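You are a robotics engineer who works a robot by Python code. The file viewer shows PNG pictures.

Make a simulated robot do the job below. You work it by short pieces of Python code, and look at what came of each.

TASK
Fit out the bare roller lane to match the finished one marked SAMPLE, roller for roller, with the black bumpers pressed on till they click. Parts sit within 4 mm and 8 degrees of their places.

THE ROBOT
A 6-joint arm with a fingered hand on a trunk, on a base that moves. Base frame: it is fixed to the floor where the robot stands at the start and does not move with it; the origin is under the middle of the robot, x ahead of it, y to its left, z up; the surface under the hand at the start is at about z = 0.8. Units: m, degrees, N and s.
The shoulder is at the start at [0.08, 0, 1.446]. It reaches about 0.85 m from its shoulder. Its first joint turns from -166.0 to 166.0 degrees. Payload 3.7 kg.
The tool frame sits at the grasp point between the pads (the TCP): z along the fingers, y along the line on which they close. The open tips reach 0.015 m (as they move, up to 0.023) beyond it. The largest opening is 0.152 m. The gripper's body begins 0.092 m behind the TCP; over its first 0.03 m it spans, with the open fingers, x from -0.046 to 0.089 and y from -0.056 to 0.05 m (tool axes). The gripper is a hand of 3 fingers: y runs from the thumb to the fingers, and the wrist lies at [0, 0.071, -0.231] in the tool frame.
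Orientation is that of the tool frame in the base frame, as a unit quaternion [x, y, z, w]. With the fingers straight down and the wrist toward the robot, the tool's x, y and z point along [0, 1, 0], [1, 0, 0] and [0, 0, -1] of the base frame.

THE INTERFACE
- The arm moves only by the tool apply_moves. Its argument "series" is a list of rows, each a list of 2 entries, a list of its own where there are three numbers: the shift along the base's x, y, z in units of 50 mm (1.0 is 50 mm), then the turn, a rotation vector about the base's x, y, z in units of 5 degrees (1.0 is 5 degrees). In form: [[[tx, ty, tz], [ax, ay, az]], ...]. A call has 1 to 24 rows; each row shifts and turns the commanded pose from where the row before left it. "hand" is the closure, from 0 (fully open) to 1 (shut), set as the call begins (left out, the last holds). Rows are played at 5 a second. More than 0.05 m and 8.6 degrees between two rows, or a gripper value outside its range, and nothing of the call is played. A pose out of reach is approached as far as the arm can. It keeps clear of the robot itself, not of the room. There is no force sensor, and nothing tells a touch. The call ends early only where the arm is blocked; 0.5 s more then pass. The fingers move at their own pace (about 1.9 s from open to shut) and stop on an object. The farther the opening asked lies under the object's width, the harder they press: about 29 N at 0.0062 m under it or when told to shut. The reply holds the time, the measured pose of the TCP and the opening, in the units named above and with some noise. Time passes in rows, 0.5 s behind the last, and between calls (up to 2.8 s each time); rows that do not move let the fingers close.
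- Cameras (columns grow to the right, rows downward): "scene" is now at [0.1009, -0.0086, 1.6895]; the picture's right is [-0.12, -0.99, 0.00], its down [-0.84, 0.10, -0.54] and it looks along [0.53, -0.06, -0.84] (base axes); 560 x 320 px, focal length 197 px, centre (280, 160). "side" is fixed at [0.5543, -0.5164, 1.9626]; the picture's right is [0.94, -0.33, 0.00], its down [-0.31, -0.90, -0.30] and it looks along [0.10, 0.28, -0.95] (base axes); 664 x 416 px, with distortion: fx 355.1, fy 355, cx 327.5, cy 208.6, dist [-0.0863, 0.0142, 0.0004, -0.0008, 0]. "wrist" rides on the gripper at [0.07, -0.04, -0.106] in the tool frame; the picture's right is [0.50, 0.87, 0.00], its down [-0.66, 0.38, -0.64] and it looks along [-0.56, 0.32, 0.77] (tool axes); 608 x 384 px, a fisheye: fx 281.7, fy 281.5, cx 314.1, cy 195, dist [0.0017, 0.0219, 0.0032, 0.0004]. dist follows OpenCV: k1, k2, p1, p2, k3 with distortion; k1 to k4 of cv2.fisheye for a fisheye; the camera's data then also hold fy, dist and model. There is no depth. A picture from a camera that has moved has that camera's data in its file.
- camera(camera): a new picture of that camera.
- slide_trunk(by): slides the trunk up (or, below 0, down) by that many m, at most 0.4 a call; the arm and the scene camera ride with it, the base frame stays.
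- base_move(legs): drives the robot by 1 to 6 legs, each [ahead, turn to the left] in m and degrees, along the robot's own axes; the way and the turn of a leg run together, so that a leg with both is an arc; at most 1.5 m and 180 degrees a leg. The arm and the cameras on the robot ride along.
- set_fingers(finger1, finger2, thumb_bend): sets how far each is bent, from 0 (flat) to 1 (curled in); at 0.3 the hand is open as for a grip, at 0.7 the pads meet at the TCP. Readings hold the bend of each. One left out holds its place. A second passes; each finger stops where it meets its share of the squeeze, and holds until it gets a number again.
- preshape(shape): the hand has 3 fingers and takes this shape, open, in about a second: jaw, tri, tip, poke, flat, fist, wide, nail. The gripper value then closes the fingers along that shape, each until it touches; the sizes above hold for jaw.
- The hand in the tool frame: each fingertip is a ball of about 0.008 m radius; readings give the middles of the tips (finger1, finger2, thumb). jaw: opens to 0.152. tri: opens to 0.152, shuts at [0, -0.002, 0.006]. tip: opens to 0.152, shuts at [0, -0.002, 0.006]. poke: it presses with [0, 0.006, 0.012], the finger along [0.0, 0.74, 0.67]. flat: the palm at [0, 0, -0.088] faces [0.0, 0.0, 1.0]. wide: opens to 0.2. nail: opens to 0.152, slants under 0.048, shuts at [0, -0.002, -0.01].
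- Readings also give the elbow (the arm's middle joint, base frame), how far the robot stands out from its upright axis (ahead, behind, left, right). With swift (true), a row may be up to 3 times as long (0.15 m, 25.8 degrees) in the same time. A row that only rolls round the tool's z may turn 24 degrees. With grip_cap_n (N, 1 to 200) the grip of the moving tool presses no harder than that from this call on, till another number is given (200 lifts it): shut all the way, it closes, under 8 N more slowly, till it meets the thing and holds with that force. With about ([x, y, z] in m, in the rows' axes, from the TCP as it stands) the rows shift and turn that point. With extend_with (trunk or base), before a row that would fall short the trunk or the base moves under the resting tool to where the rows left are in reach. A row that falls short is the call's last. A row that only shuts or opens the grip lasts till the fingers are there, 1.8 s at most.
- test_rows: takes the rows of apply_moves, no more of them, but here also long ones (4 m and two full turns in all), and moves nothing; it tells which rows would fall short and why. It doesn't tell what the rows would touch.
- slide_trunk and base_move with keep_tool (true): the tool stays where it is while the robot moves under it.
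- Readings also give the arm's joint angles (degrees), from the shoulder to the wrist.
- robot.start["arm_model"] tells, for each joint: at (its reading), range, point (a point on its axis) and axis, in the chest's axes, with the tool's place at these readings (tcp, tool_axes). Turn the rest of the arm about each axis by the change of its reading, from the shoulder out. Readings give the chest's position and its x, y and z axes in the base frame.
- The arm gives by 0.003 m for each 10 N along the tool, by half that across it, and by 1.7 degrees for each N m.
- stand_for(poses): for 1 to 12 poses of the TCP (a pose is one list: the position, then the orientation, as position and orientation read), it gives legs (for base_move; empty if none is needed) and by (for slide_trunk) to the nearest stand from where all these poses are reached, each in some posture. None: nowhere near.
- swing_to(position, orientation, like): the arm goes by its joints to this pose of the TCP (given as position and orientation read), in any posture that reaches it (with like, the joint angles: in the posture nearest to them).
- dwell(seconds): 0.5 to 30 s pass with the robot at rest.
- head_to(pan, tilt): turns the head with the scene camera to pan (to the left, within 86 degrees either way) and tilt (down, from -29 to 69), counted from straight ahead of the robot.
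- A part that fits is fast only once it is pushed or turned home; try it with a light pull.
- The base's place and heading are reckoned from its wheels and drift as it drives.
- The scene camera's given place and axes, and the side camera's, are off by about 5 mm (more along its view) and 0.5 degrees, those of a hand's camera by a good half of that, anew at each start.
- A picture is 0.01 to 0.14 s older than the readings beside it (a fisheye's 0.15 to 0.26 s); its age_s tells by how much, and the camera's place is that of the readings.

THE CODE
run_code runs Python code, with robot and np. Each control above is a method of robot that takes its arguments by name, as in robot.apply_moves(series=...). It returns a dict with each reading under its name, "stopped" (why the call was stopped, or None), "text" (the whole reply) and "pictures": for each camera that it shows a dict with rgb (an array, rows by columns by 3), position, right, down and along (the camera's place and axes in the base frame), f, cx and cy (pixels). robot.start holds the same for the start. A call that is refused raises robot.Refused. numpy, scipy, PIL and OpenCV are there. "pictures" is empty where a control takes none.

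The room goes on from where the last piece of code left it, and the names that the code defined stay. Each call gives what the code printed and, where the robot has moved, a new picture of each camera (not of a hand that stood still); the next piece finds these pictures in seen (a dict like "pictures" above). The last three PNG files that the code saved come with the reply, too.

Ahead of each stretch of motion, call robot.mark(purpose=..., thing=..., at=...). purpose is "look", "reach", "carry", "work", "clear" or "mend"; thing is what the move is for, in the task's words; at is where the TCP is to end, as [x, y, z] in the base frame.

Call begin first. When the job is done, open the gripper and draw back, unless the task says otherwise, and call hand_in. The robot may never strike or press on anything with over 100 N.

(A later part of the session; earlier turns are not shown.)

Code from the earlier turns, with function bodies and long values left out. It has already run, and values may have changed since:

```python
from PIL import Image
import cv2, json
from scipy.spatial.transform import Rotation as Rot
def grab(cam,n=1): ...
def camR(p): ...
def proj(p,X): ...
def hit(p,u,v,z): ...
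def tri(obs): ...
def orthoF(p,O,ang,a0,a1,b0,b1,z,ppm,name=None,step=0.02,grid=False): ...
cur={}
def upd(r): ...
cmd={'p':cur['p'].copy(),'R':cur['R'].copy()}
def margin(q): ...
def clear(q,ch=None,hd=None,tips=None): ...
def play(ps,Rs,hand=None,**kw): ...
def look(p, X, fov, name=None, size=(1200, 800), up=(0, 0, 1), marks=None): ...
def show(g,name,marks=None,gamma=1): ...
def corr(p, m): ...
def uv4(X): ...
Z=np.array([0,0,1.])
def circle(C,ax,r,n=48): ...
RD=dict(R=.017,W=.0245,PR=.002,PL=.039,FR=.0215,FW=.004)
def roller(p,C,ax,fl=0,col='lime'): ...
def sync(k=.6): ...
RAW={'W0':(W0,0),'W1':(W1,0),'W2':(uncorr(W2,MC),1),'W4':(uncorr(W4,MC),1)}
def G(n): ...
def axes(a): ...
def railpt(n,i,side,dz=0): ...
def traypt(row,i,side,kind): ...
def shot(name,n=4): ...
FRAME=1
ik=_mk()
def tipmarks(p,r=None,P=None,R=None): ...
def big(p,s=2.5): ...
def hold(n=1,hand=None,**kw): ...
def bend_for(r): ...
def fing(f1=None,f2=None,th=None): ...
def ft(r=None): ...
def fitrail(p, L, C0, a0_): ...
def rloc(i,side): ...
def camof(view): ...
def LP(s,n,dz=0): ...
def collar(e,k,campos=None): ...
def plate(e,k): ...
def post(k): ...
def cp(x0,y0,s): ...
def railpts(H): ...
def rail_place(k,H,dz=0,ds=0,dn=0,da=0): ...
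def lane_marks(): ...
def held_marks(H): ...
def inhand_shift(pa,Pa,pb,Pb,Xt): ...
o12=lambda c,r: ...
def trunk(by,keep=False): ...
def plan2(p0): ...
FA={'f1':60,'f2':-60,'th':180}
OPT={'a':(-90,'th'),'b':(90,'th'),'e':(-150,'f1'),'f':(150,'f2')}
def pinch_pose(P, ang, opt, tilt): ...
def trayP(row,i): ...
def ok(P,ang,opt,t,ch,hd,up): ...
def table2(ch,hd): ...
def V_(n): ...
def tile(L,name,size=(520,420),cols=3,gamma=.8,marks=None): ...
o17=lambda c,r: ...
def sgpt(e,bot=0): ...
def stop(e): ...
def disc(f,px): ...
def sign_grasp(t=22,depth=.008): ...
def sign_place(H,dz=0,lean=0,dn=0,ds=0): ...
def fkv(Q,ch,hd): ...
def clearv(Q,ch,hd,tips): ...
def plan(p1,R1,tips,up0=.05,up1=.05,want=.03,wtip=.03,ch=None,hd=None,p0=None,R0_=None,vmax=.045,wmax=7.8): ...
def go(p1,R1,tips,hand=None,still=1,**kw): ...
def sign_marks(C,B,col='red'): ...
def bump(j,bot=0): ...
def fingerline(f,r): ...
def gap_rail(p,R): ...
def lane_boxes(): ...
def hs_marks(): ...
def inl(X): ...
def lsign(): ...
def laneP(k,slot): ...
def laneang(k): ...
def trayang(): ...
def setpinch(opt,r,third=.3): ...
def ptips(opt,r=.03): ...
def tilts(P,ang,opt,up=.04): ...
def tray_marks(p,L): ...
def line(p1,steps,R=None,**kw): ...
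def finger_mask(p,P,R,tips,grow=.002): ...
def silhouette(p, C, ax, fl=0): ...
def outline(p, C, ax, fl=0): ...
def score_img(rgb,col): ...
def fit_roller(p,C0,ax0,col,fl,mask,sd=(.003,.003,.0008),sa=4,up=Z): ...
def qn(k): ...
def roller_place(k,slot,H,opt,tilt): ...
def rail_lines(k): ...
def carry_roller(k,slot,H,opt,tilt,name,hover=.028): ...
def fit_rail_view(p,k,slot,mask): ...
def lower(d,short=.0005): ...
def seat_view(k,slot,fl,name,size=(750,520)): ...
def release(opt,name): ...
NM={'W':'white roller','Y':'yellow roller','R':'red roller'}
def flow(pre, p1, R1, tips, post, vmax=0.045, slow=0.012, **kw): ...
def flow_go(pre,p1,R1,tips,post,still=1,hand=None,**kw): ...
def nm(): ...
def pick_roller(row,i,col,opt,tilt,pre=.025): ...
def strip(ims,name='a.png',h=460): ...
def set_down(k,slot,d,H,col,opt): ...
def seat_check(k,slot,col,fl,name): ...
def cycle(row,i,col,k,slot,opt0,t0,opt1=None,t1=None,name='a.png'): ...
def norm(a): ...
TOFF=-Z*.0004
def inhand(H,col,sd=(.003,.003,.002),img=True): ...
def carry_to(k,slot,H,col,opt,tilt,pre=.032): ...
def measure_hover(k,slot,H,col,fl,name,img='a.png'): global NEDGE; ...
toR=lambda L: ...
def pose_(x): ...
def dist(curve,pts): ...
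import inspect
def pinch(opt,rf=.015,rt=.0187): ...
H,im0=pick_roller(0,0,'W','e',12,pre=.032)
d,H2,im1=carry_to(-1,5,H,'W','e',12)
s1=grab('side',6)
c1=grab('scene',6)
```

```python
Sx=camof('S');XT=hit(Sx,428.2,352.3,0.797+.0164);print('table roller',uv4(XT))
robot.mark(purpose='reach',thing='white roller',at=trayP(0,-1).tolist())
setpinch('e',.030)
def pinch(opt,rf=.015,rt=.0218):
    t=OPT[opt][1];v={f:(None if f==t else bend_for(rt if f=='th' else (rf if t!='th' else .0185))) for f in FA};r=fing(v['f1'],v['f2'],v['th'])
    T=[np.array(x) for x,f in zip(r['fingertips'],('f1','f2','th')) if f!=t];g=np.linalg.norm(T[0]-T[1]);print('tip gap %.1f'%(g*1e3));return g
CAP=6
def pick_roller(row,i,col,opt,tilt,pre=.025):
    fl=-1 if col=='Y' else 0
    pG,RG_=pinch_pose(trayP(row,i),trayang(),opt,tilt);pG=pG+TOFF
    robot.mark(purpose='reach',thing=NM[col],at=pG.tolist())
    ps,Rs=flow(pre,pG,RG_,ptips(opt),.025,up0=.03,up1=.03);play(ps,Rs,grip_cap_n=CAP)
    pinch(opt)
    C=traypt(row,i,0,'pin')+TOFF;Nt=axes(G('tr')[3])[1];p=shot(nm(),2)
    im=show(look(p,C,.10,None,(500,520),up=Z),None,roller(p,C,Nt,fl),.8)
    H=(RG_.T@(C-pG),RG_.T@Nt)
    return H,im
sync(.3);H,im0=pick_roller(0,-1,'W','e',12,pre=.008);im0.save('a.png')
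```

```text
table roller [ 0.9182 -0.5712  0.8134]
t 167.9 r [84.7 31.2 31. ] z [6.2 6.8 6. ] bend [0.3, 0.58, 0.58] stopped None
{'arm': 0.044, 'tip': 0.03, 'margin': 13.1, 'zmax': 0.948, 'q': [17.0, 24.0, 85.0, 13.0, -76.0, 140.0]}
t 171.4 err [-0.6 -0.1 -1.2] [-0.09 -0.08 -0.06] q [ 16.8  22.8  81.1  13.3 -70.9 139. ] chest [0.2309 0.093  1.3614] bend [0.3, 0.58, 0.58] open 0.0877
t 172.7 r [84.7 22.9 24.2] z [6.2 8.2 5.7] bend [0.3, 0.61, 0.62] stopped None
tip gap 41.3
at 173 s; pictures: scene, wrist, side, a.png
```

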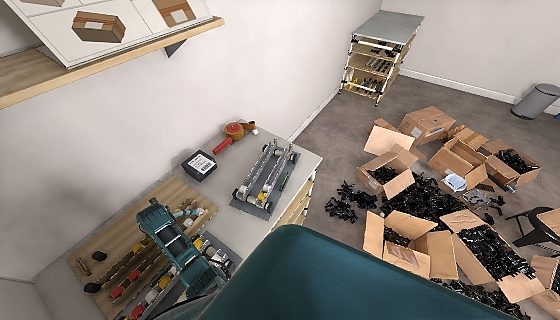

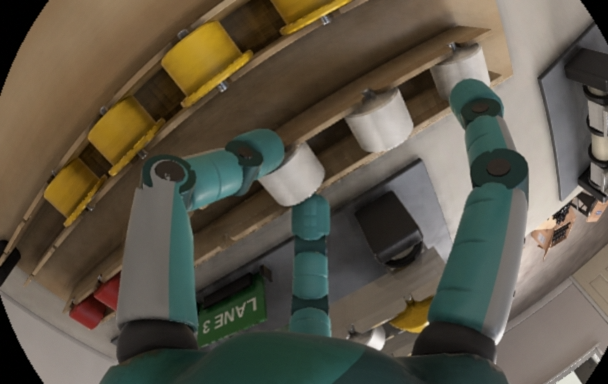

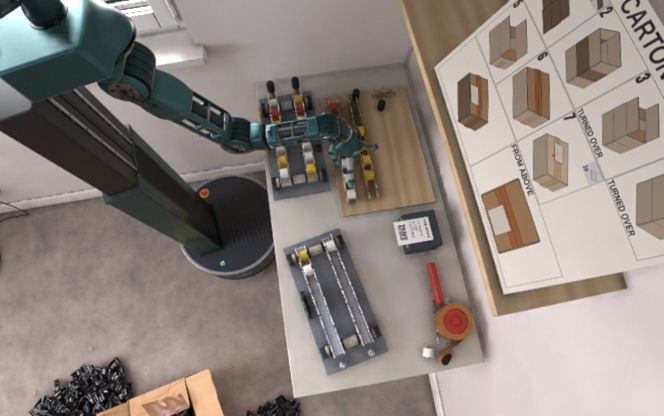

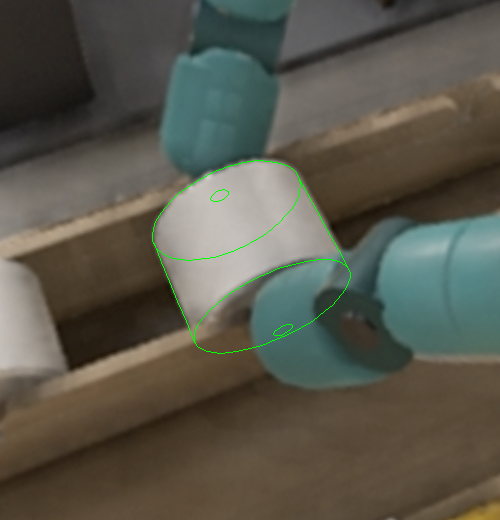

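```python
def gap(opt):
    t=OPT[opt][1];T=[np.array(x) for x,f in zip(cur['r']['fingertips'],('f1','f2','th')) if f!=t];return np.linalg.norm(T[0]-T[1])*1e3
for i in range(2):
    upd(robot.dwell(seconds=.5));ft();print(gap('e'),cur['r']['fingertips'])
print(cur['r']['text'])
C=traypt(0,-1,0,'pin')+TOFF;Nt=axes(G('tr')[3])[1];p=shot(nm(),4)
strip([show(look(p,C,.08,None,(700,620),up=Z),None,roller(p,C,Nt,0)+tipmarks(p),.8),show(look(p,C,.08,None,(700,620),up=Z),None,None,.8)],'a.png',h=620)
```

```text
t 173.2 r [84.7 21.8 24.2] z [6.2 7.1 5.7] bend [0.3, 0.62, 0.62] stopped None
40.16827106062694 [[0.0734, 0.0423, 0.0062], [-0.0188, 0.011, 0.0071], [0.0005, -0.0242, 0.0057]]
t 173.7 r [84.7 21.8 24.2] z [6.2 7.1 5.7] bend [0.3, 0.62, 0.62] stopped None
40.16827106062694 [[0.0734, 0.0423, 0.0062], [-0.0188, 0.011, 0.0071], [0.0005, -0.0242, 0.0057]]
time: 173.7
position: [0.7783, -0.0561, 0.8552]
orientation: [0.813, -0.572, 0.045, 0.095]
opening: 0.0829
shape: fingers
bend: [0.3, 0.62, 0.62]
fingertips: [[0.0734, 0.0423, 0.0062], [-0.0188, 0.011, 0.0071], [0.0005, -0.0242, 0.0057]]
joint angles: [16.8, 22.8, 0.0, 81.1, 13.3, -70.9, 139.0]
elbow: [0.4681, 0.046, 1.0594]
trunk travel left (down, up): [-0.722, 0.118]
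robot x, y, heading: [0.2315, 0.0928, 0.2]
stands out: [0.638, 0.268, 0.304, 0.304]
chest position: [0.2306, 0.0931, 1.3614]
chest axes: [[1.0, -0.0014, 0.0002], [0.0014, 1.0, -0.0001], [-0.0002, 0.0001, 1.0]]
head pan, tilt: [-65.1, 49.9]
at 174 s; pictures: scene, wrist, side, a.png
```

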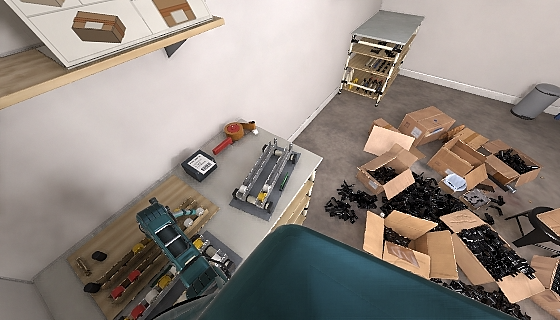

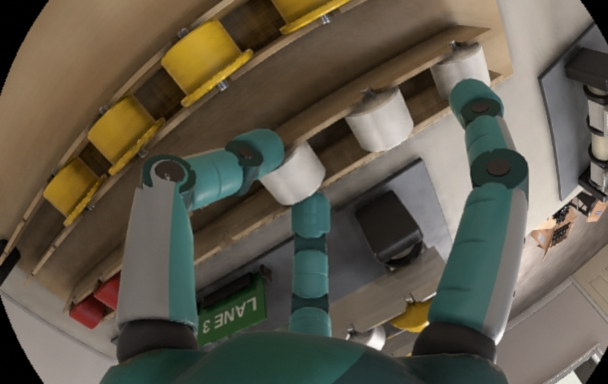

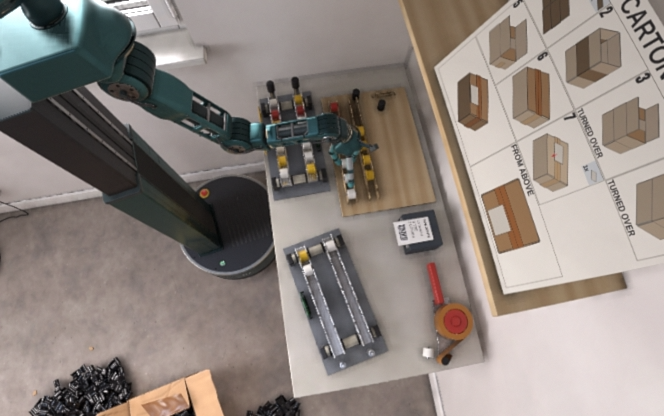

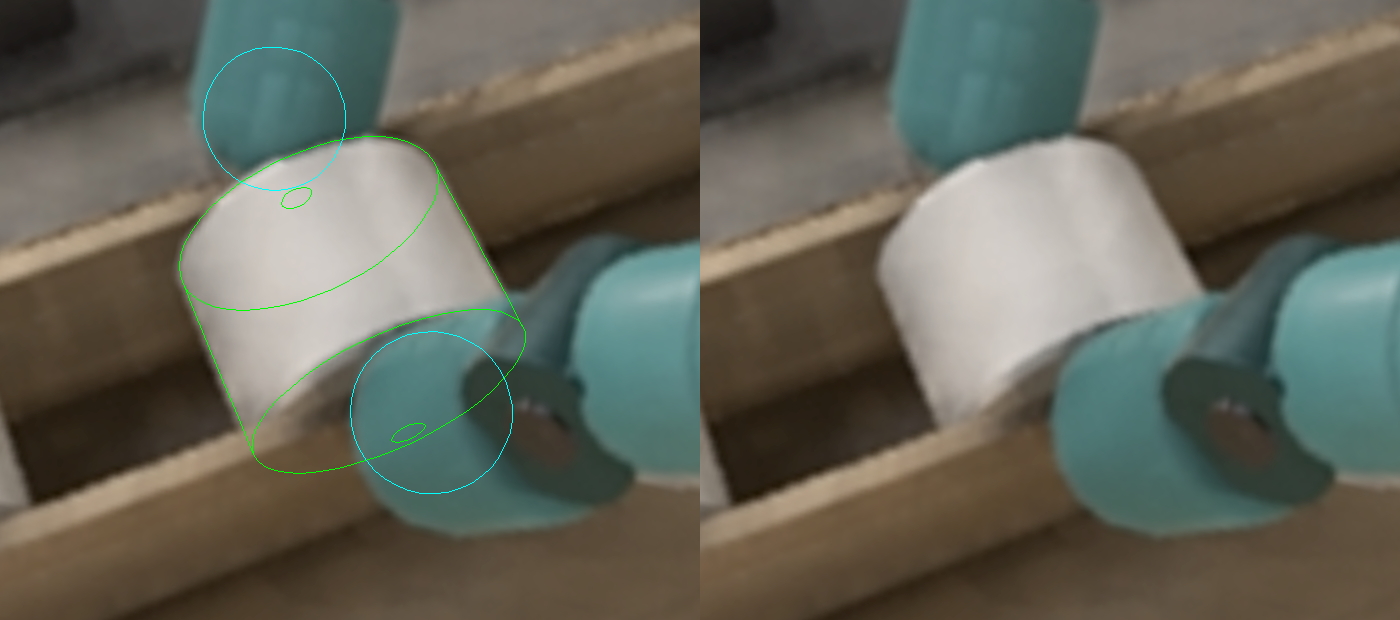

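```python
robot.mark(purpose='carry',thing='white roller',at=laneP(-1,5).tolist())
line(cmd['p']+Z*.026,[.03,.1,.3,.6,.85,1,1]);ft();print(gap('e'))
H1,n,im=inhand(H,'W');print(H,H1,n)
C=cur['p']+cur['R']@H[0];p=shot(nm())
strip([im,show(look(p,C,.08,None,(700,620),up=Z),None,tipmarks(p),.8)],'a.png',h=620)
```

```text
t 175.2 err [ 1.4 -0.7  1.1] [-0.09 -0.08 -0.06] q [ 16.8  23.5  85.7  13.  -76.1 140.2] chest [0.231  0.0929 1.3614] bend [0.3, 0.63, 0.62] open 0.0828
t 175.2 r [84.7 21.8 24.2] z [6.2 7.1 5.7] bend [0.3, 0.63, 0.62] stopped None
40.16827106062694
roller fit: shift (axial, along, up) mm [-1.5  0.8 -1. ] axis deg [-0.3 -4.2] n 55 rms px 0.22
(array([-0.01245673, -0.0071919 ,  0.02003763]), array([ 5.00000000e-01, -8.66025404e-01, -5.74010126e-17])) (array([-0.01269975, -0.00561546,  0.02123155]), array([ 0.48039835, -0.87428062,  0.06964784])) 55
at 175 s; pictures: scene, wrist, side, a.png
```

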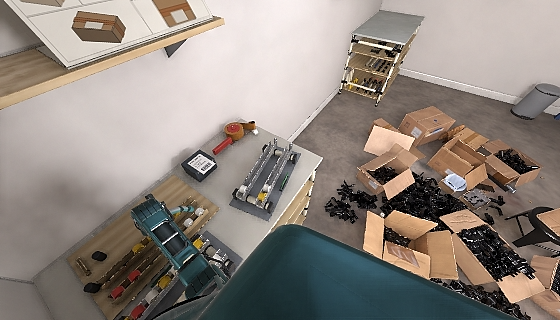

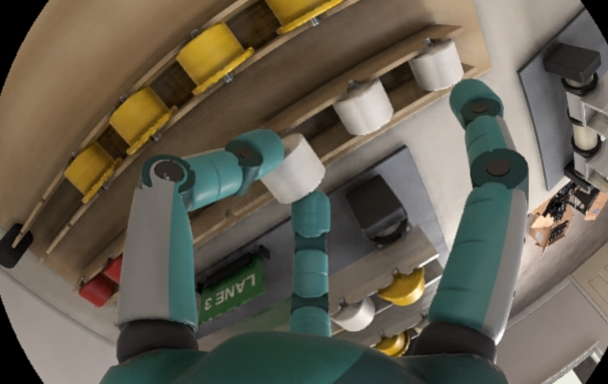

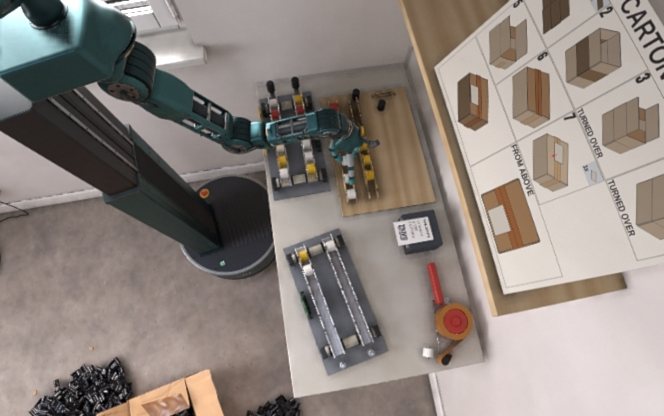

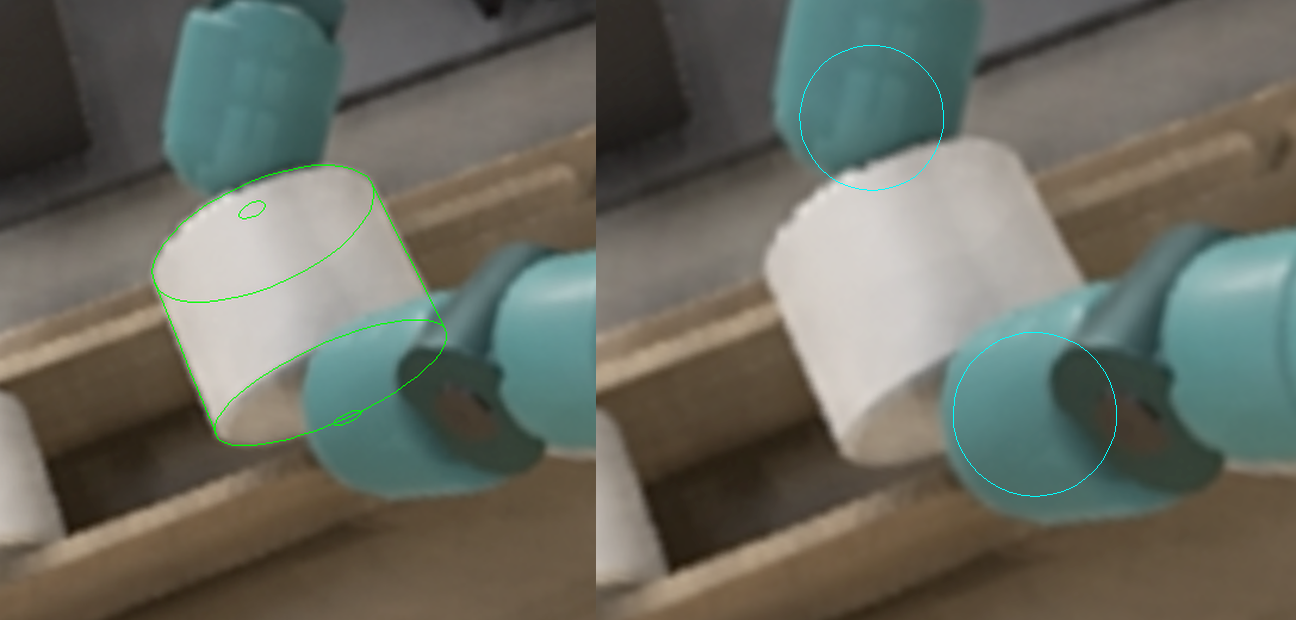

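```python
upd(robot.dwell(seconds=2));ft();print(gap('e'))
H1b,n,im=inhand(H1,'W');print(H1b,n)
```

```text
t 177.2 r [84.7 21.8 24.2] z [6.2 7.1 5.7] bend [0.3, 0.63, 0.62] stopped None
40.16827106062694
roller fit: shift (axial, along, up) mm [-0.1  0.  -0.1] axis deg [-0.1 -0.5] n 56 rms px 0.23
(array([-0.01272033, -0.00554809,  0.02128377]), array([ 0.47687454, -0.87551257,  0.07790004])) 56
at 177 s; pictures: scene, wrist, side
```

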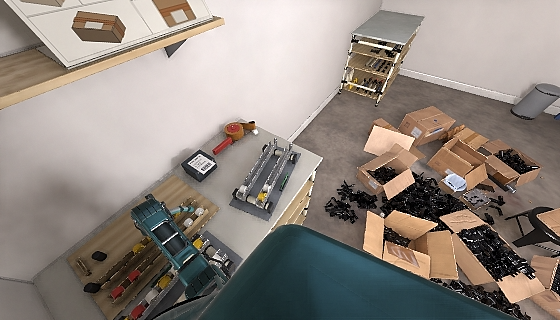

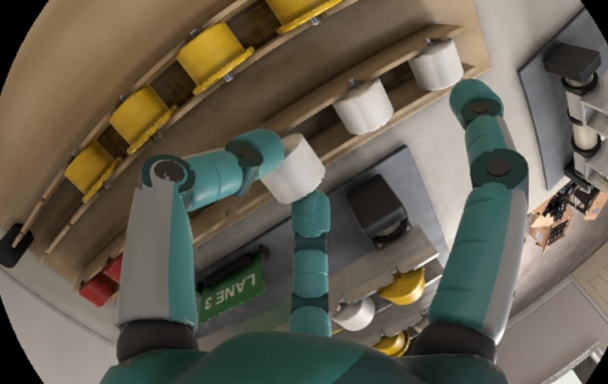

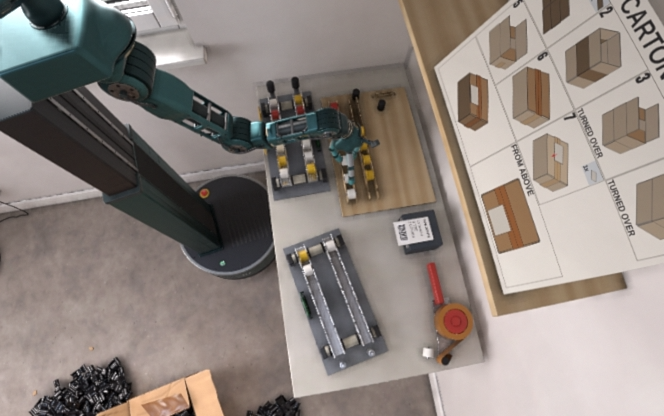

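```python
def carry_to(k,slot,H,col,opt,tilt,pre=.032,vmax=.03,dry=False):
    fl=-1 if col=='Y' else 0
    pF,RF=roller_place(k,slot,H,opt,tilt);pH=pF+Z*(.033 if fl else .028)
    if fl: assert (RF@H[1])@axes(G(qn(k))[3])[1]*fl*k>0,'flange the wrong way'
    ps,Rs=flow(pre,pH,RF,ptips(opt,.022)+[H[0]+np.array([0,0,.011])],.012,up0=.03,up1=.03,vmax=vmax,wtip=.035)
    if dry:
        for P_,R_ in zip(ps,Rs): print(uv4(P_+R_@H[0]),'tilt %.0f axis %.0f'%(np.degrees(np.arccos(-R_[2,2])),np.degrees((R_@H[1])[2])))
        return
    robot.mark(purpose='carry',thing=NM[col],at=pF.tolist())
    play(ps+ps[-1:],Rs+Rs[-1:]);ft()
    return measure_hover(k,slot,H,col,fl,nm())
carry_to(-1,5,H1b,'W','e',12,pre=.008,dry=True)
d,H2,im1=carry_to(-1,5,H1b,'W','e',12,pre=.008);im1.save('a.png');print(H2,NEDGE)
```

```text
{'arm': 0.044, 'tip': 0.027, 'margin': 11.8, 'zmax': 0.979, 'q': [73.0, 43.0, 62.0, 41.0, -100.0, 81.0]}
[0.7759 0.0856 0.8672] tilt 12 axis -5
[0.7758 0.0762 0.8819] tilt 12 axis -5
[0.7738 0.052  0.897 ] tilt 12 axis -5
[0.7699 0.0253 0.9078] tilt 12 axis -6
[ 0.7647 -0.0021  0.9163] tilt 12 axis -6
[ 0.7583 -0.0296  0.9233] tilt 12 axis -6
[ 0.7509 -0.057   0.9295] tilt 11 axis -7
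[ 0.7426 -0.0843  0.9352] tilt 11 axis -7
[ 0.7331 -0.1113  0.9403] tilt 11 axis -6
[ 0.7226 -0.138   0.9449] tilt 11 axis -6
[ 0.7109 -0.1643  0.949 ] tilt 10 axis -5
[ 0.6979 -0.1901  0.9523] tilt 10 axis -5
[ 0.6835 -0.2153  0.9545] tilt 11 axis -4
[ 0.6678 -0.2397  0.9552] tilt 11 axis -3
[ 0.6506 -0.2629  0.9535] tilt 12 axis -2
[ 0.6321 -0.2845  0.9479] tilt 12 axis -1
[ 0.6139 -0.302   0.9359] tilt 13 axis -0
[ 0.6047 -0.3088  0.9216] tilt 13 axis -0
[ 0.6036 -0.3094  0.9108] tilt 13 axis -0
[ 0.6036 -0.3094  0.9043] tilt 13 axis -0
{'arm': 0.044, 'tip': 0.027, 'margin': 11.8, 'zmax': 0.979, 'q': [73.0, 43.0, 62.0, 41.0, -100.0, 81.0]}
t 181.5 err [-1.2  0.6 -0.1] [ 0.05  0.17 -0.3 ] q [ 73.   42.5  60.   40.1 -98.3  79.8] chest [0.2309 0.0927 1.3614] bend [0.3, 0.63, 0.62] open 0.0828
t 181.5 r [84.7 21.8 24.2] z [6.2 7.1 5.7] bend [0.3, 0.63, 0.62] stopped None
roller fit: shift (axial, along, up) mm [ 0.9  0.1 -0.1] axis deg [0.7 0.3] n 27 rms px 0.71
rail in view: dn 1.2 (score 83) ds 0.6 (score 37) n 209
to go: along 0.1 across 1.5 down 27.8; axis yaw -1.0 tilt 0.1
(array([-0.01219011, -0.00630273,  0.02148369]), array([ 0.48836171, -0.86932732,  0.07597931])) 27
at 182 s; pictures: scene, wrist, side, a.png
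```

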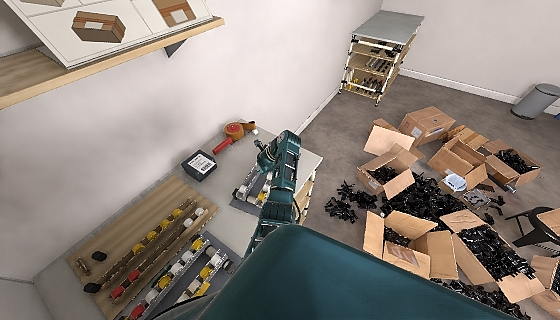

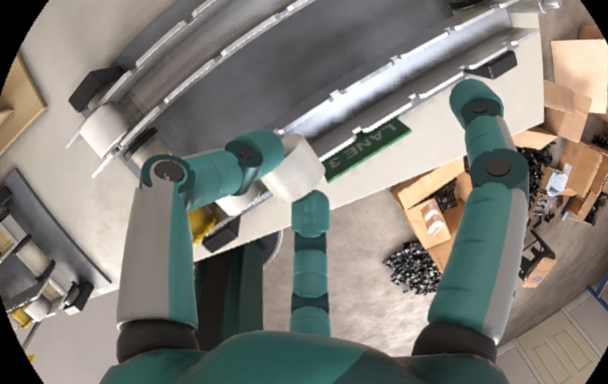

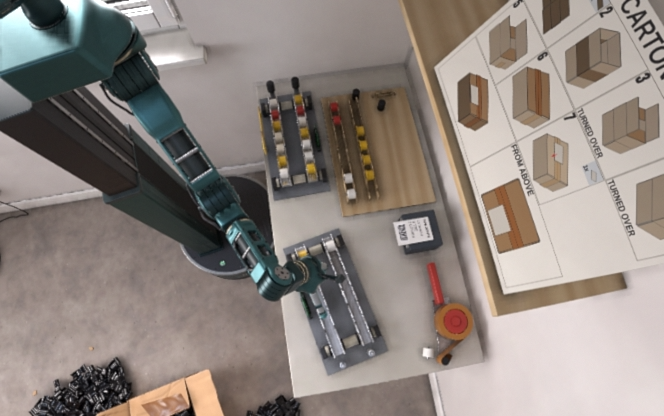

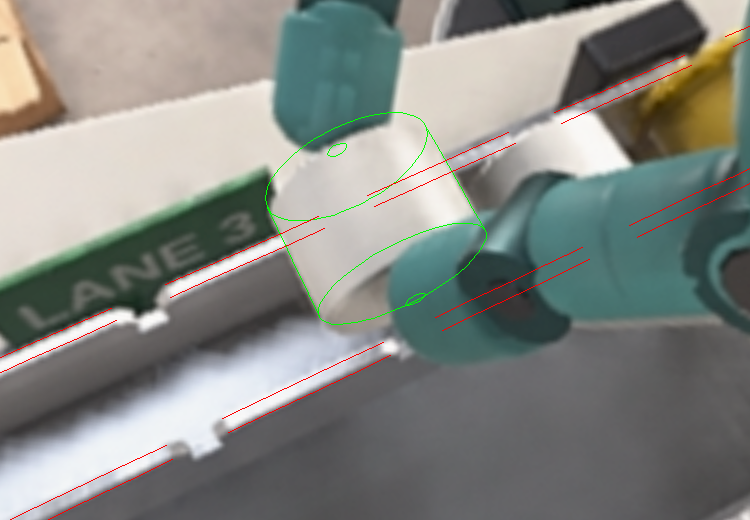

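```python
Ts=[]
for i in range(4):
    r=robot.camera(camera='wrist');q_=r['pictures']['wrist'];Rt=Rot.from_quat(r['orientation']).as_matrix()
    Ts.append((Rt.T@(np.array(q_['position'])-np.array(r['position'])),camR(q_)@Rt))
print(np.array([t[0] for t in Ts]).round(4));print(np.mean([t[1] for t in Ts],0).round(4))
CPT=np.mean([t[0] for t in Ts],0);CRT=Rot.from_matrix(np.array([t[1] for t in Ts])).mean().as_matrix()
def toolof(name):
    p=RAW[name][0];R=Rot.from_matrix(camR(p).T@CRT).as_matrix();return p['position']-R@CPT,R
print(list(RAW)[-6:])
```

```text
Traceback (most recent call last):
  File "code100", line 3, in <module>
    r=robot.camera(camera='wrist');q_=r['pictures']['wrist'];Rt=Rot.from_quat(r['orientation']).as_matrix()
                                                                              ~^^^^^^^^^^^^^^^
KeyError: 'orientation'
at 182 s; pictures: none, as the robot has not moved
```

```python
Ts=[]
for r in (robot.start,cur['r']):
    if 'wrist' not in r['pictures']: continue
    q_=r['pictures']['wrist'];Rt=Rot.from_quat(r['orientation']).as_matrix()
    Ts.append((Rt.T@(np.array(q_['position'])-np.array(r['position'])),camR(q_)@Rt))
for t in Ts: print(t[0].round(4),t[1].round(4))
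P_=[grab('wrist',1) for i in range(5)];print(np.array([p['position'] for p in P_]))
print(list(RAW)[-6:])
```

```text
[ 0.0701 -0.0401 -0.106 ] [[ 0.5026  0.8645 -0.0013]
 [-0.6602  0.3829 -0.6462]
 [-0.5581  0.3257  0.7632]]
[[ 0.6043 -0.4334  1.0456]
 [ 0.6043 -0.4334  1.0456]
 [ 0.6043 -0.4334  1.0456]
 [ 0.6043 -0.4334  1.0456]
 [ 0.6043 -0.4334  1.0456]]
['W63', 'W64', 'W65', 'W66', 'W67', 'W68']
at 182 s; pictures: none, as the robot has not moved
```

```python
CPT,CRT=Ts[0]
def toolof(name):
    p=RAW[name][0];R=Rot.from_matrix(camR(p).T@CRT).as_matrix();return p['position']-R@CPT,R
P_,R_=toolof('W68');print((P_-cur['p'])*1e3,Rot.from_matrix(R_@cur['R'].T).as_rotvec(degrees=True),(P_-cmd['p'])*1e3)
ims=[]
for n_ in ('W67','W68'):
    p=corr(RAW[n_][0],G('m'));P_,R_=toolof(n_);C=P_+R_@H1b[0]
    ims.append(show(look(p,C,.06,None,(700,700),up=-R_[:,2]),None,roller(p,C,R_@H1b[1],0),.9))
strip(ims,'a.png',h=700)
```

```text
[ 2.48507889 -0.14425736  0.32903147] [ 0.09872429 -0.11959706 -0.13108231] [1.31646989 0.41714694 0.1795534 ]
at 182 s; pictures: a.png
```

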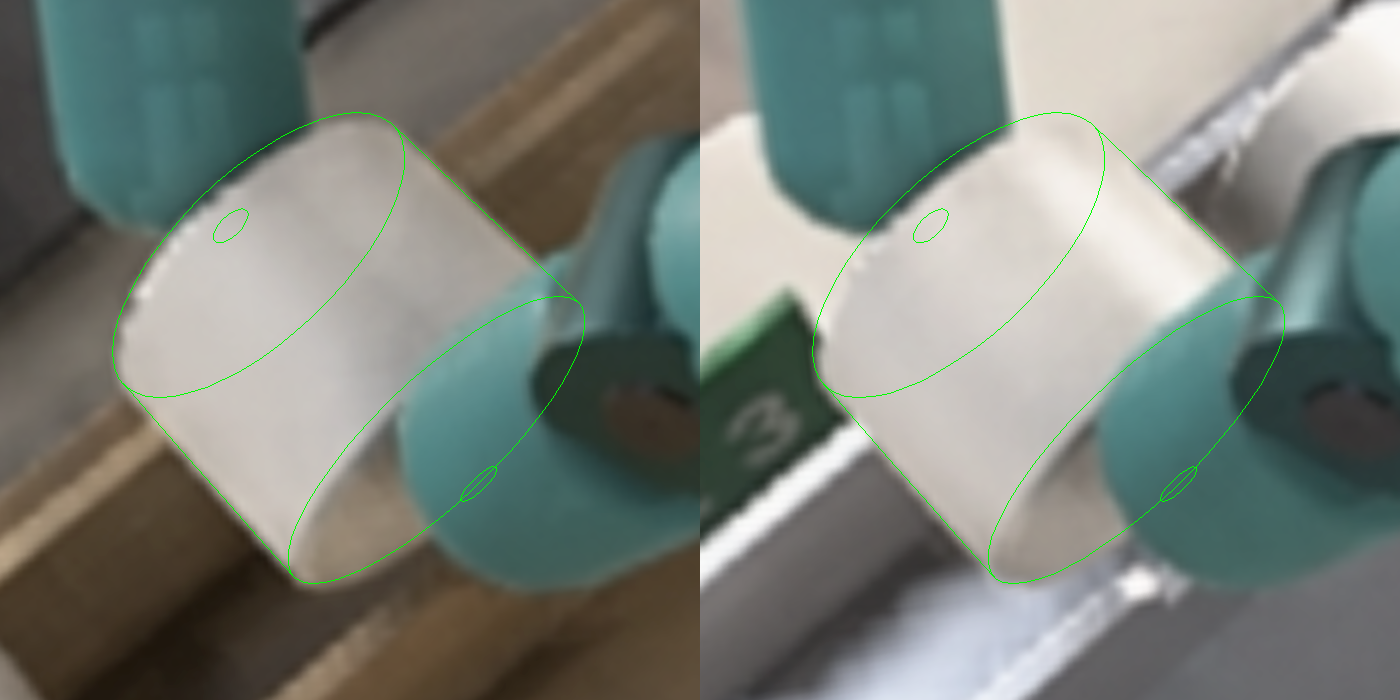

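```python
def inhand(H,col,sd=(.003,.003,.0015),name=None,sa=4):
    fl=-1 if col=='Y' else 0
    if name is None: name=nm();shot(name)
    p=corr(RAW[name][0],G('m'));P=toolof(name);m=finger_mask(p,*P,cur['r']['fingertips']);C,a=P[0]+P[1]@H[0],P[1]@H[1]
    for it in range(2): C,a,e=fit_roller(p,C,a,col,fl,m,sd=sd,sa=sa)
    return (P[1].T@(C-P[0]),P[1].T@a),len(e),show(look(p,C,.07,None,(500,520),up=Z),None,roller(p,C,a,fl),.8)
def measure_hover(k,slot,H,col,fl,name,refit=False):
    global NEDGE
    p=shot(name);P=toolof(name);m=finger_mask(p,*P,cur['r']['fingertips']);C,a=P[0]+P[1]@H[0],P[1]@H[1]
    C2,a2,e=fit_roller(p,C,a,col,fl,m,sd=(.001,.001,.0007),sa=2);NEDGE=len(e)
    if refit: C,a=C2,a2
    cv2.fillConvexPoly(m,cv2.convexHull(np.round(proj(p,np.vstack([circle(C+q*a*.014,a,.023 if fl else .019,20) for q in(1,-1)]))).astype(np.int32)),1)
    n0,s0=fit_rail_view(p,k,slot,m);A,N=axes(G(qn(k))[3]);T_=railpt(qn(k),slot-4,0,-.0063)+N*n0+A*s0;d=T_-C
    d[2]=T_[2]-(np.mean([P[0][2],cur['p'][2],cmd['p'][2]])+(C-P[0])[2])
    print('to go: along %.1f across %.1f down %.1f; axis yaw %.1f tilt %.1f'%(d@A*1e3,d@N*1e3,-d[2]*1e3,np.degrees(a@A*np.sign(a@N)),np.degrees(a[2]*np.sign(a@N))))
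    g=look(p,C-Z*.018,.13,None,(750,520),up=Z);im=show(g,None,roller(p,C,a,fl)+[(l+N*n0+A*s0,c) for l,c in rail_lines(k)],.9)
    return d,(P[1].T@(C-P[0]),P[1].T@a),im
def set_down(k,slot,d,H,col,opt,short=.0005):
    fl=-1 if col=='Y' else 0
    assert np.hypot(d[0],d[1])<.0045
    a=cur['R']@H[1];Nn=axes(G(qn(k))[3])[1];Nn=Nn*np.sign(a@Nn);Rc=Rot.from_rotvec(np.cross(a,Nn)*.75).as_matrix()
    R1=Rc@cmd['R'];p0=cmd['p']+cmd['R']@H[0]-R1@H[0]+d*[1,1,0]
    play([p0+Z*(d[2]+short)*s for s in(.06,.28,.54,.75,.9,1,1)],[R1]*7);ft()
    name=nm();p=shot(name);P=toolof(name);m=finger_mask(p,*P,cur['r']['fingertips'])
    C0=P[0]+P[1]@H[0];C,a,e=fit_roller(p,C0,P[1]@H[1],col,fl,m,sd=(.002,.003,.001),sa=3)
    if np.linalg.norm(C-C0)>.003 or len(e)<12:
        print('NOT RELEASED');return False,show(look(p,C0,.10,None,(750,560),up=Z),None,roller(p,C0,P[1]@H[1],fl),.9)
    release(opt,NM[col]);return True,seat_check(k,slot,col,fl,nm())
H1,n,im0=inhand(H1b,'W',name='W67');print(H1)
d,H2,im1=measure_hover(-1,5,H1,'W',0,nm())
if np.hypot(d[0],d[1])<.003:
    ok_,im2=set_down(-1,5,d,H2,'W','e');strip([im0,im1,im2],'a.png',h=420)
else: strip([im0,im1],'a.png')
```

```text
roller fit: shift (axial, along, up) mm [ 0.7  0.1 -0. ] axis deg [-0.1 -0.3] n 55 rms px 0.23
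roller fit: shift (axial, along, up) mm [-0.  0.  0.] axis deg [-0.1 -0.2] n 55 rms px 0.21
(array([-0.01230636, -0.0060605 ,  0.02136534]), array([ 0.47299792, -0.87698617,  0.08466542]))
roller fit: shift (axial, along, up) mm [-0.1  0.1  0.1] axis deg [0.3 0.1] n 31 rms px 0.29
rail in view: dn 1.2 (score 86) ds 0.6 (score 39) n 207
to go: along 0.3 across -0.8 down 28.0; axis yaw -0.3 tilt -0.5
t 183.4 err [-0.2  0.3  0.8] [-0.13 -0.03  0.17] q [ 73.3  41.8  55.2  40.3 -94.2  75.3] chest [0.2306 0.0925 1.3614] bend [0.3, 0.63, 0.63] open 0.0833
t 183.4 r [84.7 21.5 23.5] z [6.2 6.9 7.2] bend [0.3, 0.63, 0.63] stopped None
roller fit: shift (axial, along, up) mm [-0.5  0.1 -0.5] axis deg [-0.  -7.4] n 46 rms px 0.62
t 184.6 r [84.7 25.9 33.9] z [6.2 7.2 6.1] bend [0.3, 0.61, 0.57] stopped None
at 185 s; pictures: scene, wrist, side, a.png
```

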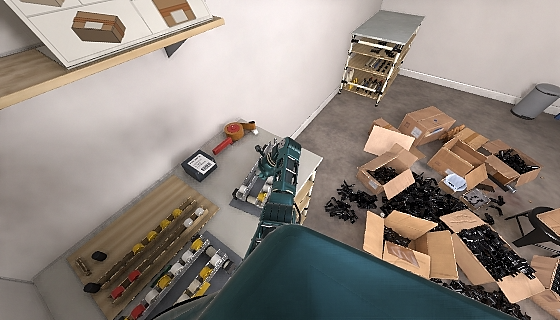

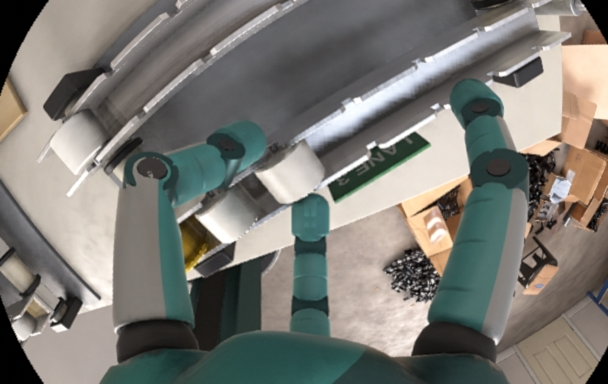

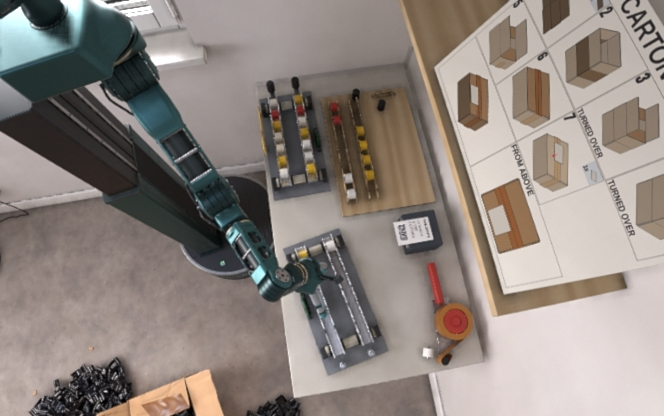

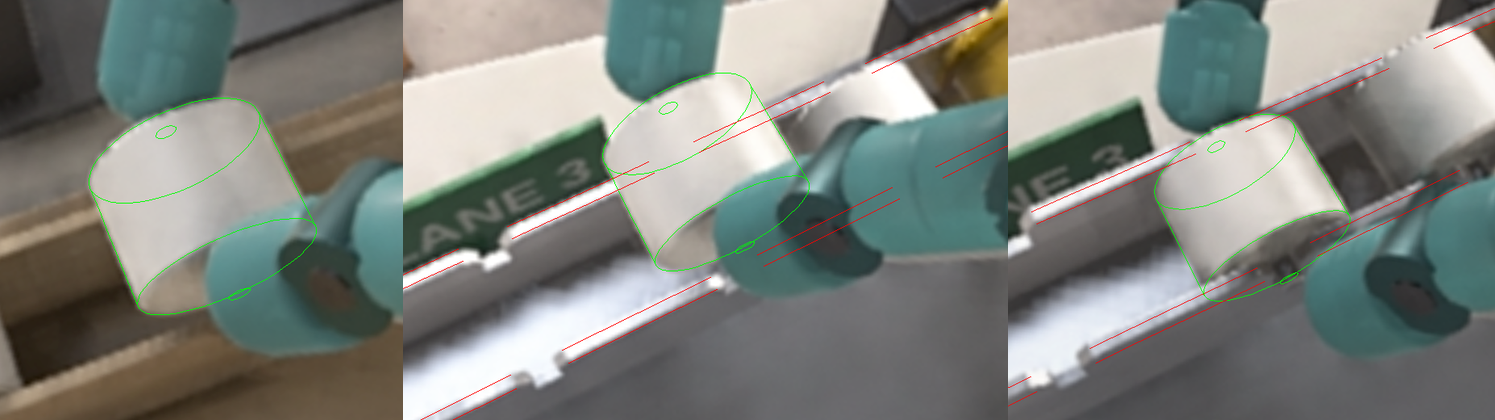

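```python
def settle(opt,n=4):
    g0=gap(opt)
    for i in range(n):
        upd(robot.dwell(seconds=.5));g=gap(opt)
        if abs(g-g0)<.25: break
        g0=g
    ft();print('gap %.1f'%g);return g
def pick_lift(row,i,col,opt,tilt,pre=.03,nxt=None,**kw):
    fl=-1 if col=='Y' else 0
    pG,RG_=pinch_pose(trayP(row,i),trayang(),opt,tilt);pG=pG+TOFF
    robot.mark(purpose='reach',thing=NM[col],at=pG.tolist())
    ps,Rs=flow(pre,pG,RG_,ptips(opt),.025,**{**dict(up0=.03,up1=.03),**kw});play(ps,Rs,grip_cap_n=CAP)
    pinch(opt);g=settle(opt)
    C=traypt(row,i,0,'pin')+TOFF;Nt=axes(G('tr')[3])[1];H=(RG_.T@(C-pG),RG_.T@Nt)
    if not 37<g<42.5:
        p=shot(nm());print('GAP ODD');return None,show(look(p,C,.10,None,(700,620),up=Z),None,roller(p,C,Nt,fl)+tipmarks(p),.8)
    robot.mark(purpose='carry',thing=NM[col],at=(pG+Z*.03 if nxt is None else nxt).tolist())
    line(cmd['p']+Z*(.03 if fl else .026),[.03,.12,.35,.65,.9,1,1]);ft()
    H1,n,im=inhand(H,col);tp=np.mean([x for x,f in zip(cur['r']['fingertips'],('f1','f2','th')) if f!=OPT[opt][1]],0)
    e=tp-H1[0];e-=H1[1]*(e@H1[1]);print('n',n,'contact %.1f mm from the axle, axis off by %.1f deg'%(np.linalg.norm(e)*1e3,np.degrees(np.arccos(abs(H1[1]@H[1])))))
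    return H1,im
print(tilts(trayP(1,1),trayang(),'e'),tilts(laneP(-1,4),laneang(-1),'e'))
upd(robot.dwell(seconds=.5));ft()
sync(.3);H1,im0=pick_lift(1,1,'Y','e',16,nxt=laneP(-1,4));im0.save('a.png');print(H1)
```

```text
[6, 8, 10, 12, 14, 16, 18, 20, 22, 24, 26, 28, 30, 32, 34] [16, 18, 20, 22, 24, 26, 28, 30, 32, 34, 36]
t 185.1 r [84.7 29.7 33.3] z [6.2 6.9 6.1] bend [0.3, 0.58, 0.57] stopped None
{'arm': 0.083, 'tip': 0.03, 'margin': 13.1, 'zmax': 0.954, 'q': [1.0, 39.0, 57.0, 0.0, -62.0, 154.0]}
t 189.3 err [ 1.7 -0.  -0.8] [ 0.09 -0.13 -0.07] q [  0.7  39.7  50.9   0.3 -56.2 154.6] chest [0.231  0.0932 1.3614] bend [0.3, 0.58, 0.58] open 0.0883
t 190.6 r [84.7 24.1 22.9] z [6.2 8.9 5.7] bend [0.3, 0.61, 0.62] stopped None
tip gap 40.4
t 191.6 r [84.7 22.2 23.6] z [6.2 7.6 6. ] bend [0.3, 0.62, 0.61] stopped None
gap 39.8
t 193.2 err [-0.2  1.2 -0.3] [ 0.08 -0.15 -0.23] q [  0.7  39.   58.5   0.4 -63.1 154.6] chest [0.231  0.093  1.3614] bend [0.3, 0.62, 0.62] open 0.0822
t 193.2 r [84.7 22.2 22.5] z [6.2 7.6 6.3] bend [0.3, 0.62, 0.62] stopped None
roller fit: shift (axial, along, up) mm [-1.   1.4 -0.6] axis deg [-0.2 -4. ] n 55 rms px 0.52
roller fit: shift (axial, along, up) mm [-0.1 -0.  -0.2] axis deg [-0.  -0.1] n 55 rms px 0.51
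n 55 contact 14.4 mm from the axle, axis off by 4.1 deg
(array([-0.01284871, -0.00619525,  0.02092411]), array([ 0.47874343, -0.87535565,  0.06750718]))
at 193 s; pictures: scene, wrist, side, a.png
```

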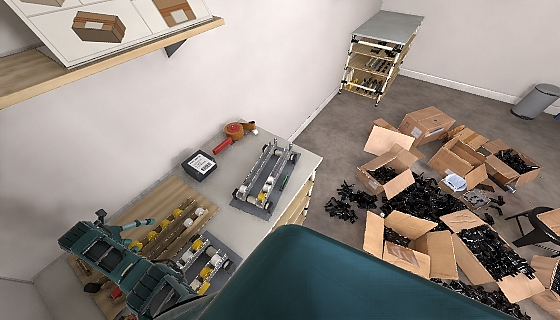

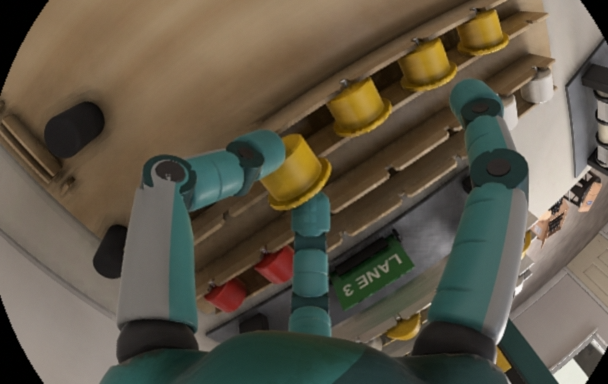

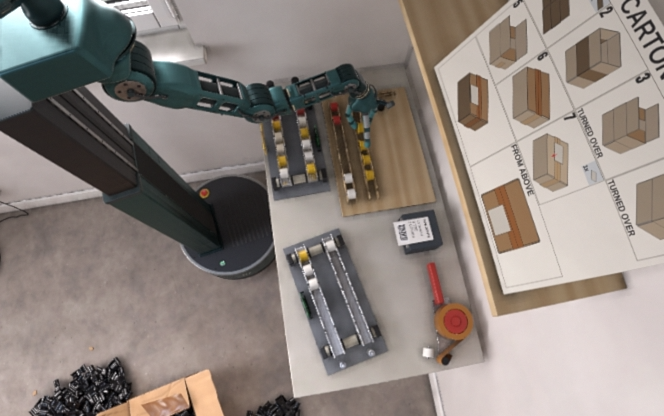

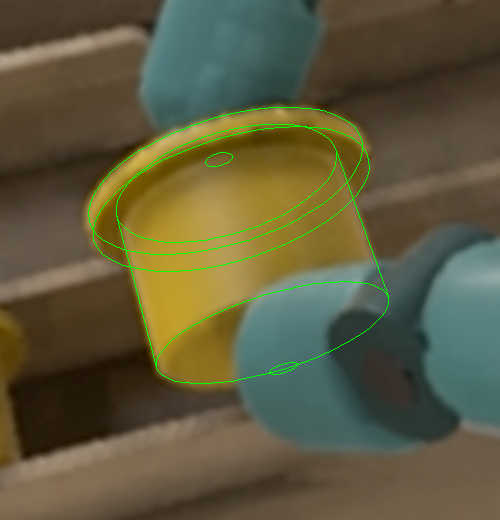

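```python
def best_tilt(k,slot,H,opt,tmin=12,up=.04):
    for t in range(tmin,36,1):
        pF,RF=roller_place(k,slot,H,opt,t);r_=[ik(pF+Z*dz,RF,cur['ch'],cur['hd']) for dz in(0,up)]
        if all(q is not None and d<.599 and margin(q)>3 for q,d in r_):
            c=clear(r_[0][0],cur['ch'],cur['hd'])
            if min(c['upper'][0],c['fore'][0])>.016: return t
def place(k,slot,H1,col,opt,tmin=12,pre=.008,name='a.png',**kw):
    t=best_tilt(k,slot,H1,opt,tmin);print('tilt',t);g0=gap(opt)
    d,H2,im1=carry_to(k,slot,H1,col,opt,t,pre=pre,**kw);globals().update(d=d,H2=H2)
    if abs(gap(opt)-g0)>1 or np.hypot(d[0],d[1])>.003 or NEDGE<15: im1.save(name);print('HALT at hover');return False
    ok_,im2=set_down(k,slot,d,H2,col,opt);strip([im1,im2],name,h=520);return ok_
place(-1,4,H1,'Y','e',16)
```

```text
tilt 16
{'arm': 0.067, 'tip': 0.03, 'margin': 15.8, 'zmax': 0.979, 'q': [74.0, 50.0, 48.0, 38.0, -93.0, 74.0]}
t 199.0 err [-0.7 -0.5  0.6] [ 0.03 -0.16 -0.15] q [ 73.7  49.9  46.1  38.3 -90.9  72.4] chest [0.231  0.0927 1.3614] bend [0.3, 0.62, 0.62] open 0.0824
t 199.0 r [84.7 22.2 22.5] z [6.2 7.6 6.3] bend [0.3, 0.62, 0.62] stopped None
roller fit: shift (axial, along, up) mm [-0.  -0.1  0. ] axis deg [-0.3 -0.1] n 55 rms px 0.52
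rail in view: dn 1.2 (score 80) ds -0.0 (score 25) n 198
to go: along 0.4 across -0.7 down 33.7; axis yaw -0.2 tilt 0.3
t 200.9 err [-0.6 -0.6  0.3] [-0.07 -0.2  -0.17] q [ 73.8  50.9  36.7  38.5 -84.4  67.1] chest [0.2307 0.0928 1.3614] bend [0.3, 0.63, 0.61] open 0.0835
t 200.9 r [84.7 20.5 25.1] z [6.2 8.1 6.2] bend [0.3, 0.63, 0.61] stopped None
roller fit: shift (axial, along, up) mm [-0.1 -0.1 -0.2] axis deg [-0.6 -2.4] n 47 rms px 0.5
t 202.2 r [84.7 25.8 30.4] z [6.2 7.8 6.4] bend [0.3, 0.6, 0.59] stopped None
at 202 s; pictures: scene, wrist, side, a.png
```

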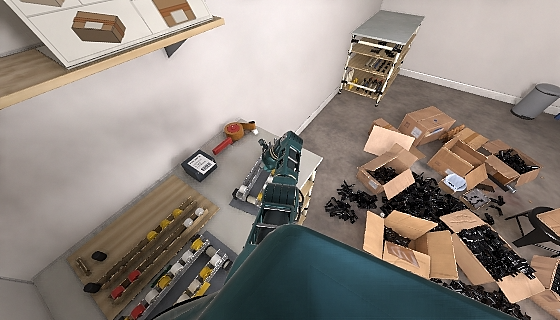

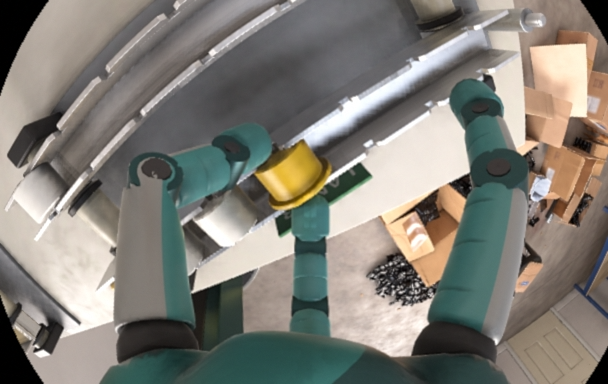

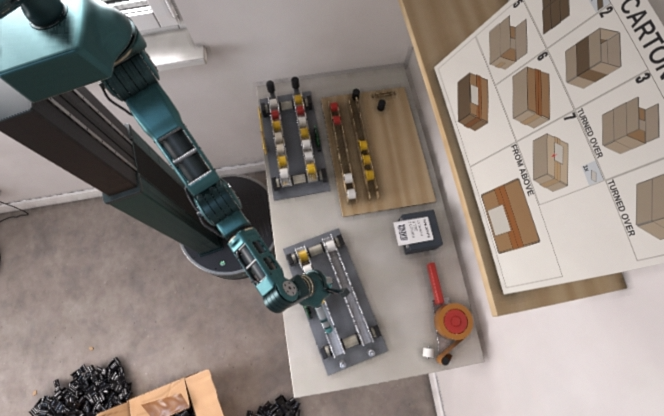

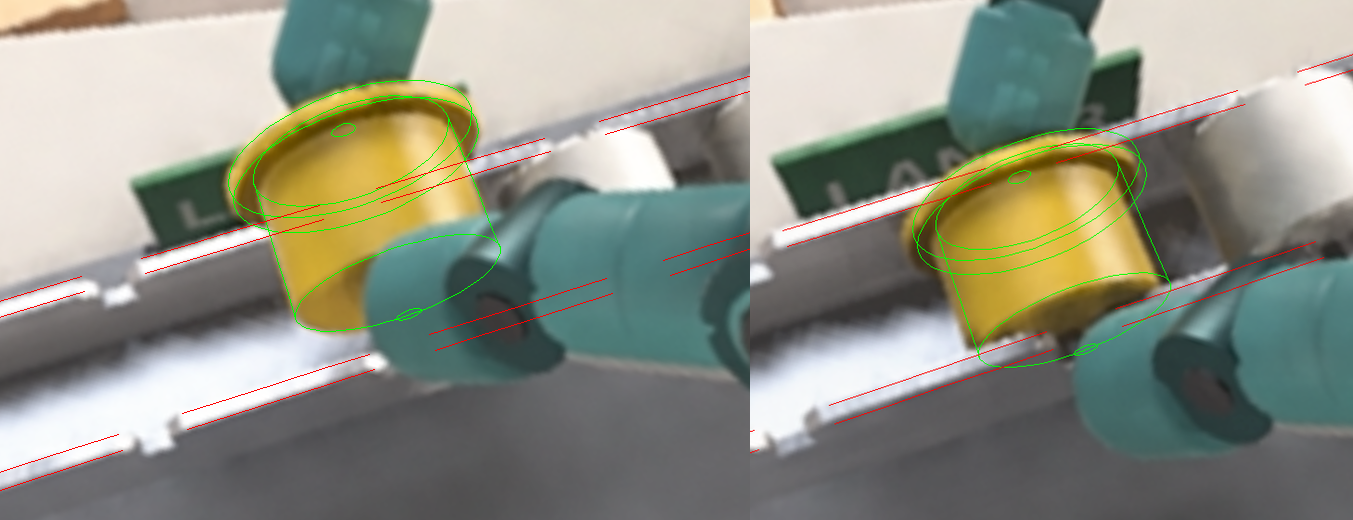

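```python
def cycle(row,i,col,k,slot,opt0,t0,opt1=None,tmin=12,pre=.03,name='a.png',**kw):
    opt1=opt1 or opt0;sync(.3)
    H1,im0=pick_lift(row,i,col,opt0,t0,pre=pre,nxt=laneP(k,slot));globals().update(H1=H1);im0.save('b.png')
    if H1 is None: return False
    tp=np.mean([x for x,f in zip(cur['r']['fingertips'],('f1','f2','th')) if f!=OPT[opt0][1]],0);e=tp-H1[0];e-=H1[1]*(e@H1[1])
    if np.linalg.norm(e)>.0157 or not 38.5<gap(opt0)<41.5: print('HALT after lift');return False
    return place(k,slot,H1,col,opt1,tmin,name=name,**kw)
print(tilts(trayP(0,-2),trayang(),'e'),tilts(laneP(1,5),laneang(1),'e'))
cycle(0,-2,'W',1,5,'e',14,tmin=14,pre=.035)
```

```text
[6, 8, 10, 12, 14, 16, 18, 20, 22, 24, 26, 28, 30, 32, 34, 36] [14, 16, 18, 20, 22, 24, 26, 28, 30, 32, 34, 36]
{'arm': 0.046, 'tip': 0.03, 'margin': 19.2, 'zmax': 0.952, 'q': [24.0, 25.0, 82.0, 15.0, -76.0, 133.0]}
t 205.7 err [ 0.2 -0.4  0. ] [-0.05  0.24  0.18] q [ 23.3  24.8  77.8  15.3 -71.5 131.5] chest [0.231  0.0931 1.3614] bend [0.3, 0.58, 0.58] open 0.0883
t 207.0 r [84.7 24.4 23.1] z [6.2 7.5 6. ] bend [0.3, 0.61, 0.62] stopped None
tip gap 41.1
t 207.5 r [84.7 24.4 23.6] z [6.2 7.5 5.4] bend [0.3, 0.61, 0.62] stopped None
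gap 41.4
t 209.2 err [-0.3 -0.5  0.4] [-0.05  0.24  0.18] q [ 23.3  25.2  82.7  14.9 -76.6 132.9] chest [0.2309 0.093  1.3614] bend [0.3, 0.63, 0.62] open 0.0829
t 209.2 r [84.7 21.2 22.9] z [6.2 7.3 6.2] bend [0.3, 0.63, 0.62] stopped None
roller fit: shift (axial, along, up) mm [ 1.4  1.2 -0.2] axis deg [ 1.  -2.4] n 20 rms px 0.7
roller fit: shift (axial, along, up) mm [ 0.9 -0.  -0.1] axis deg [-0.5 -5.8] n 22 rms px 0.75
n 22 contact 13.7 mm from the axle, axis off by 8.3 deg
HALT after lift
at 209 s; pictures: scene, wrist, side, b.png
```

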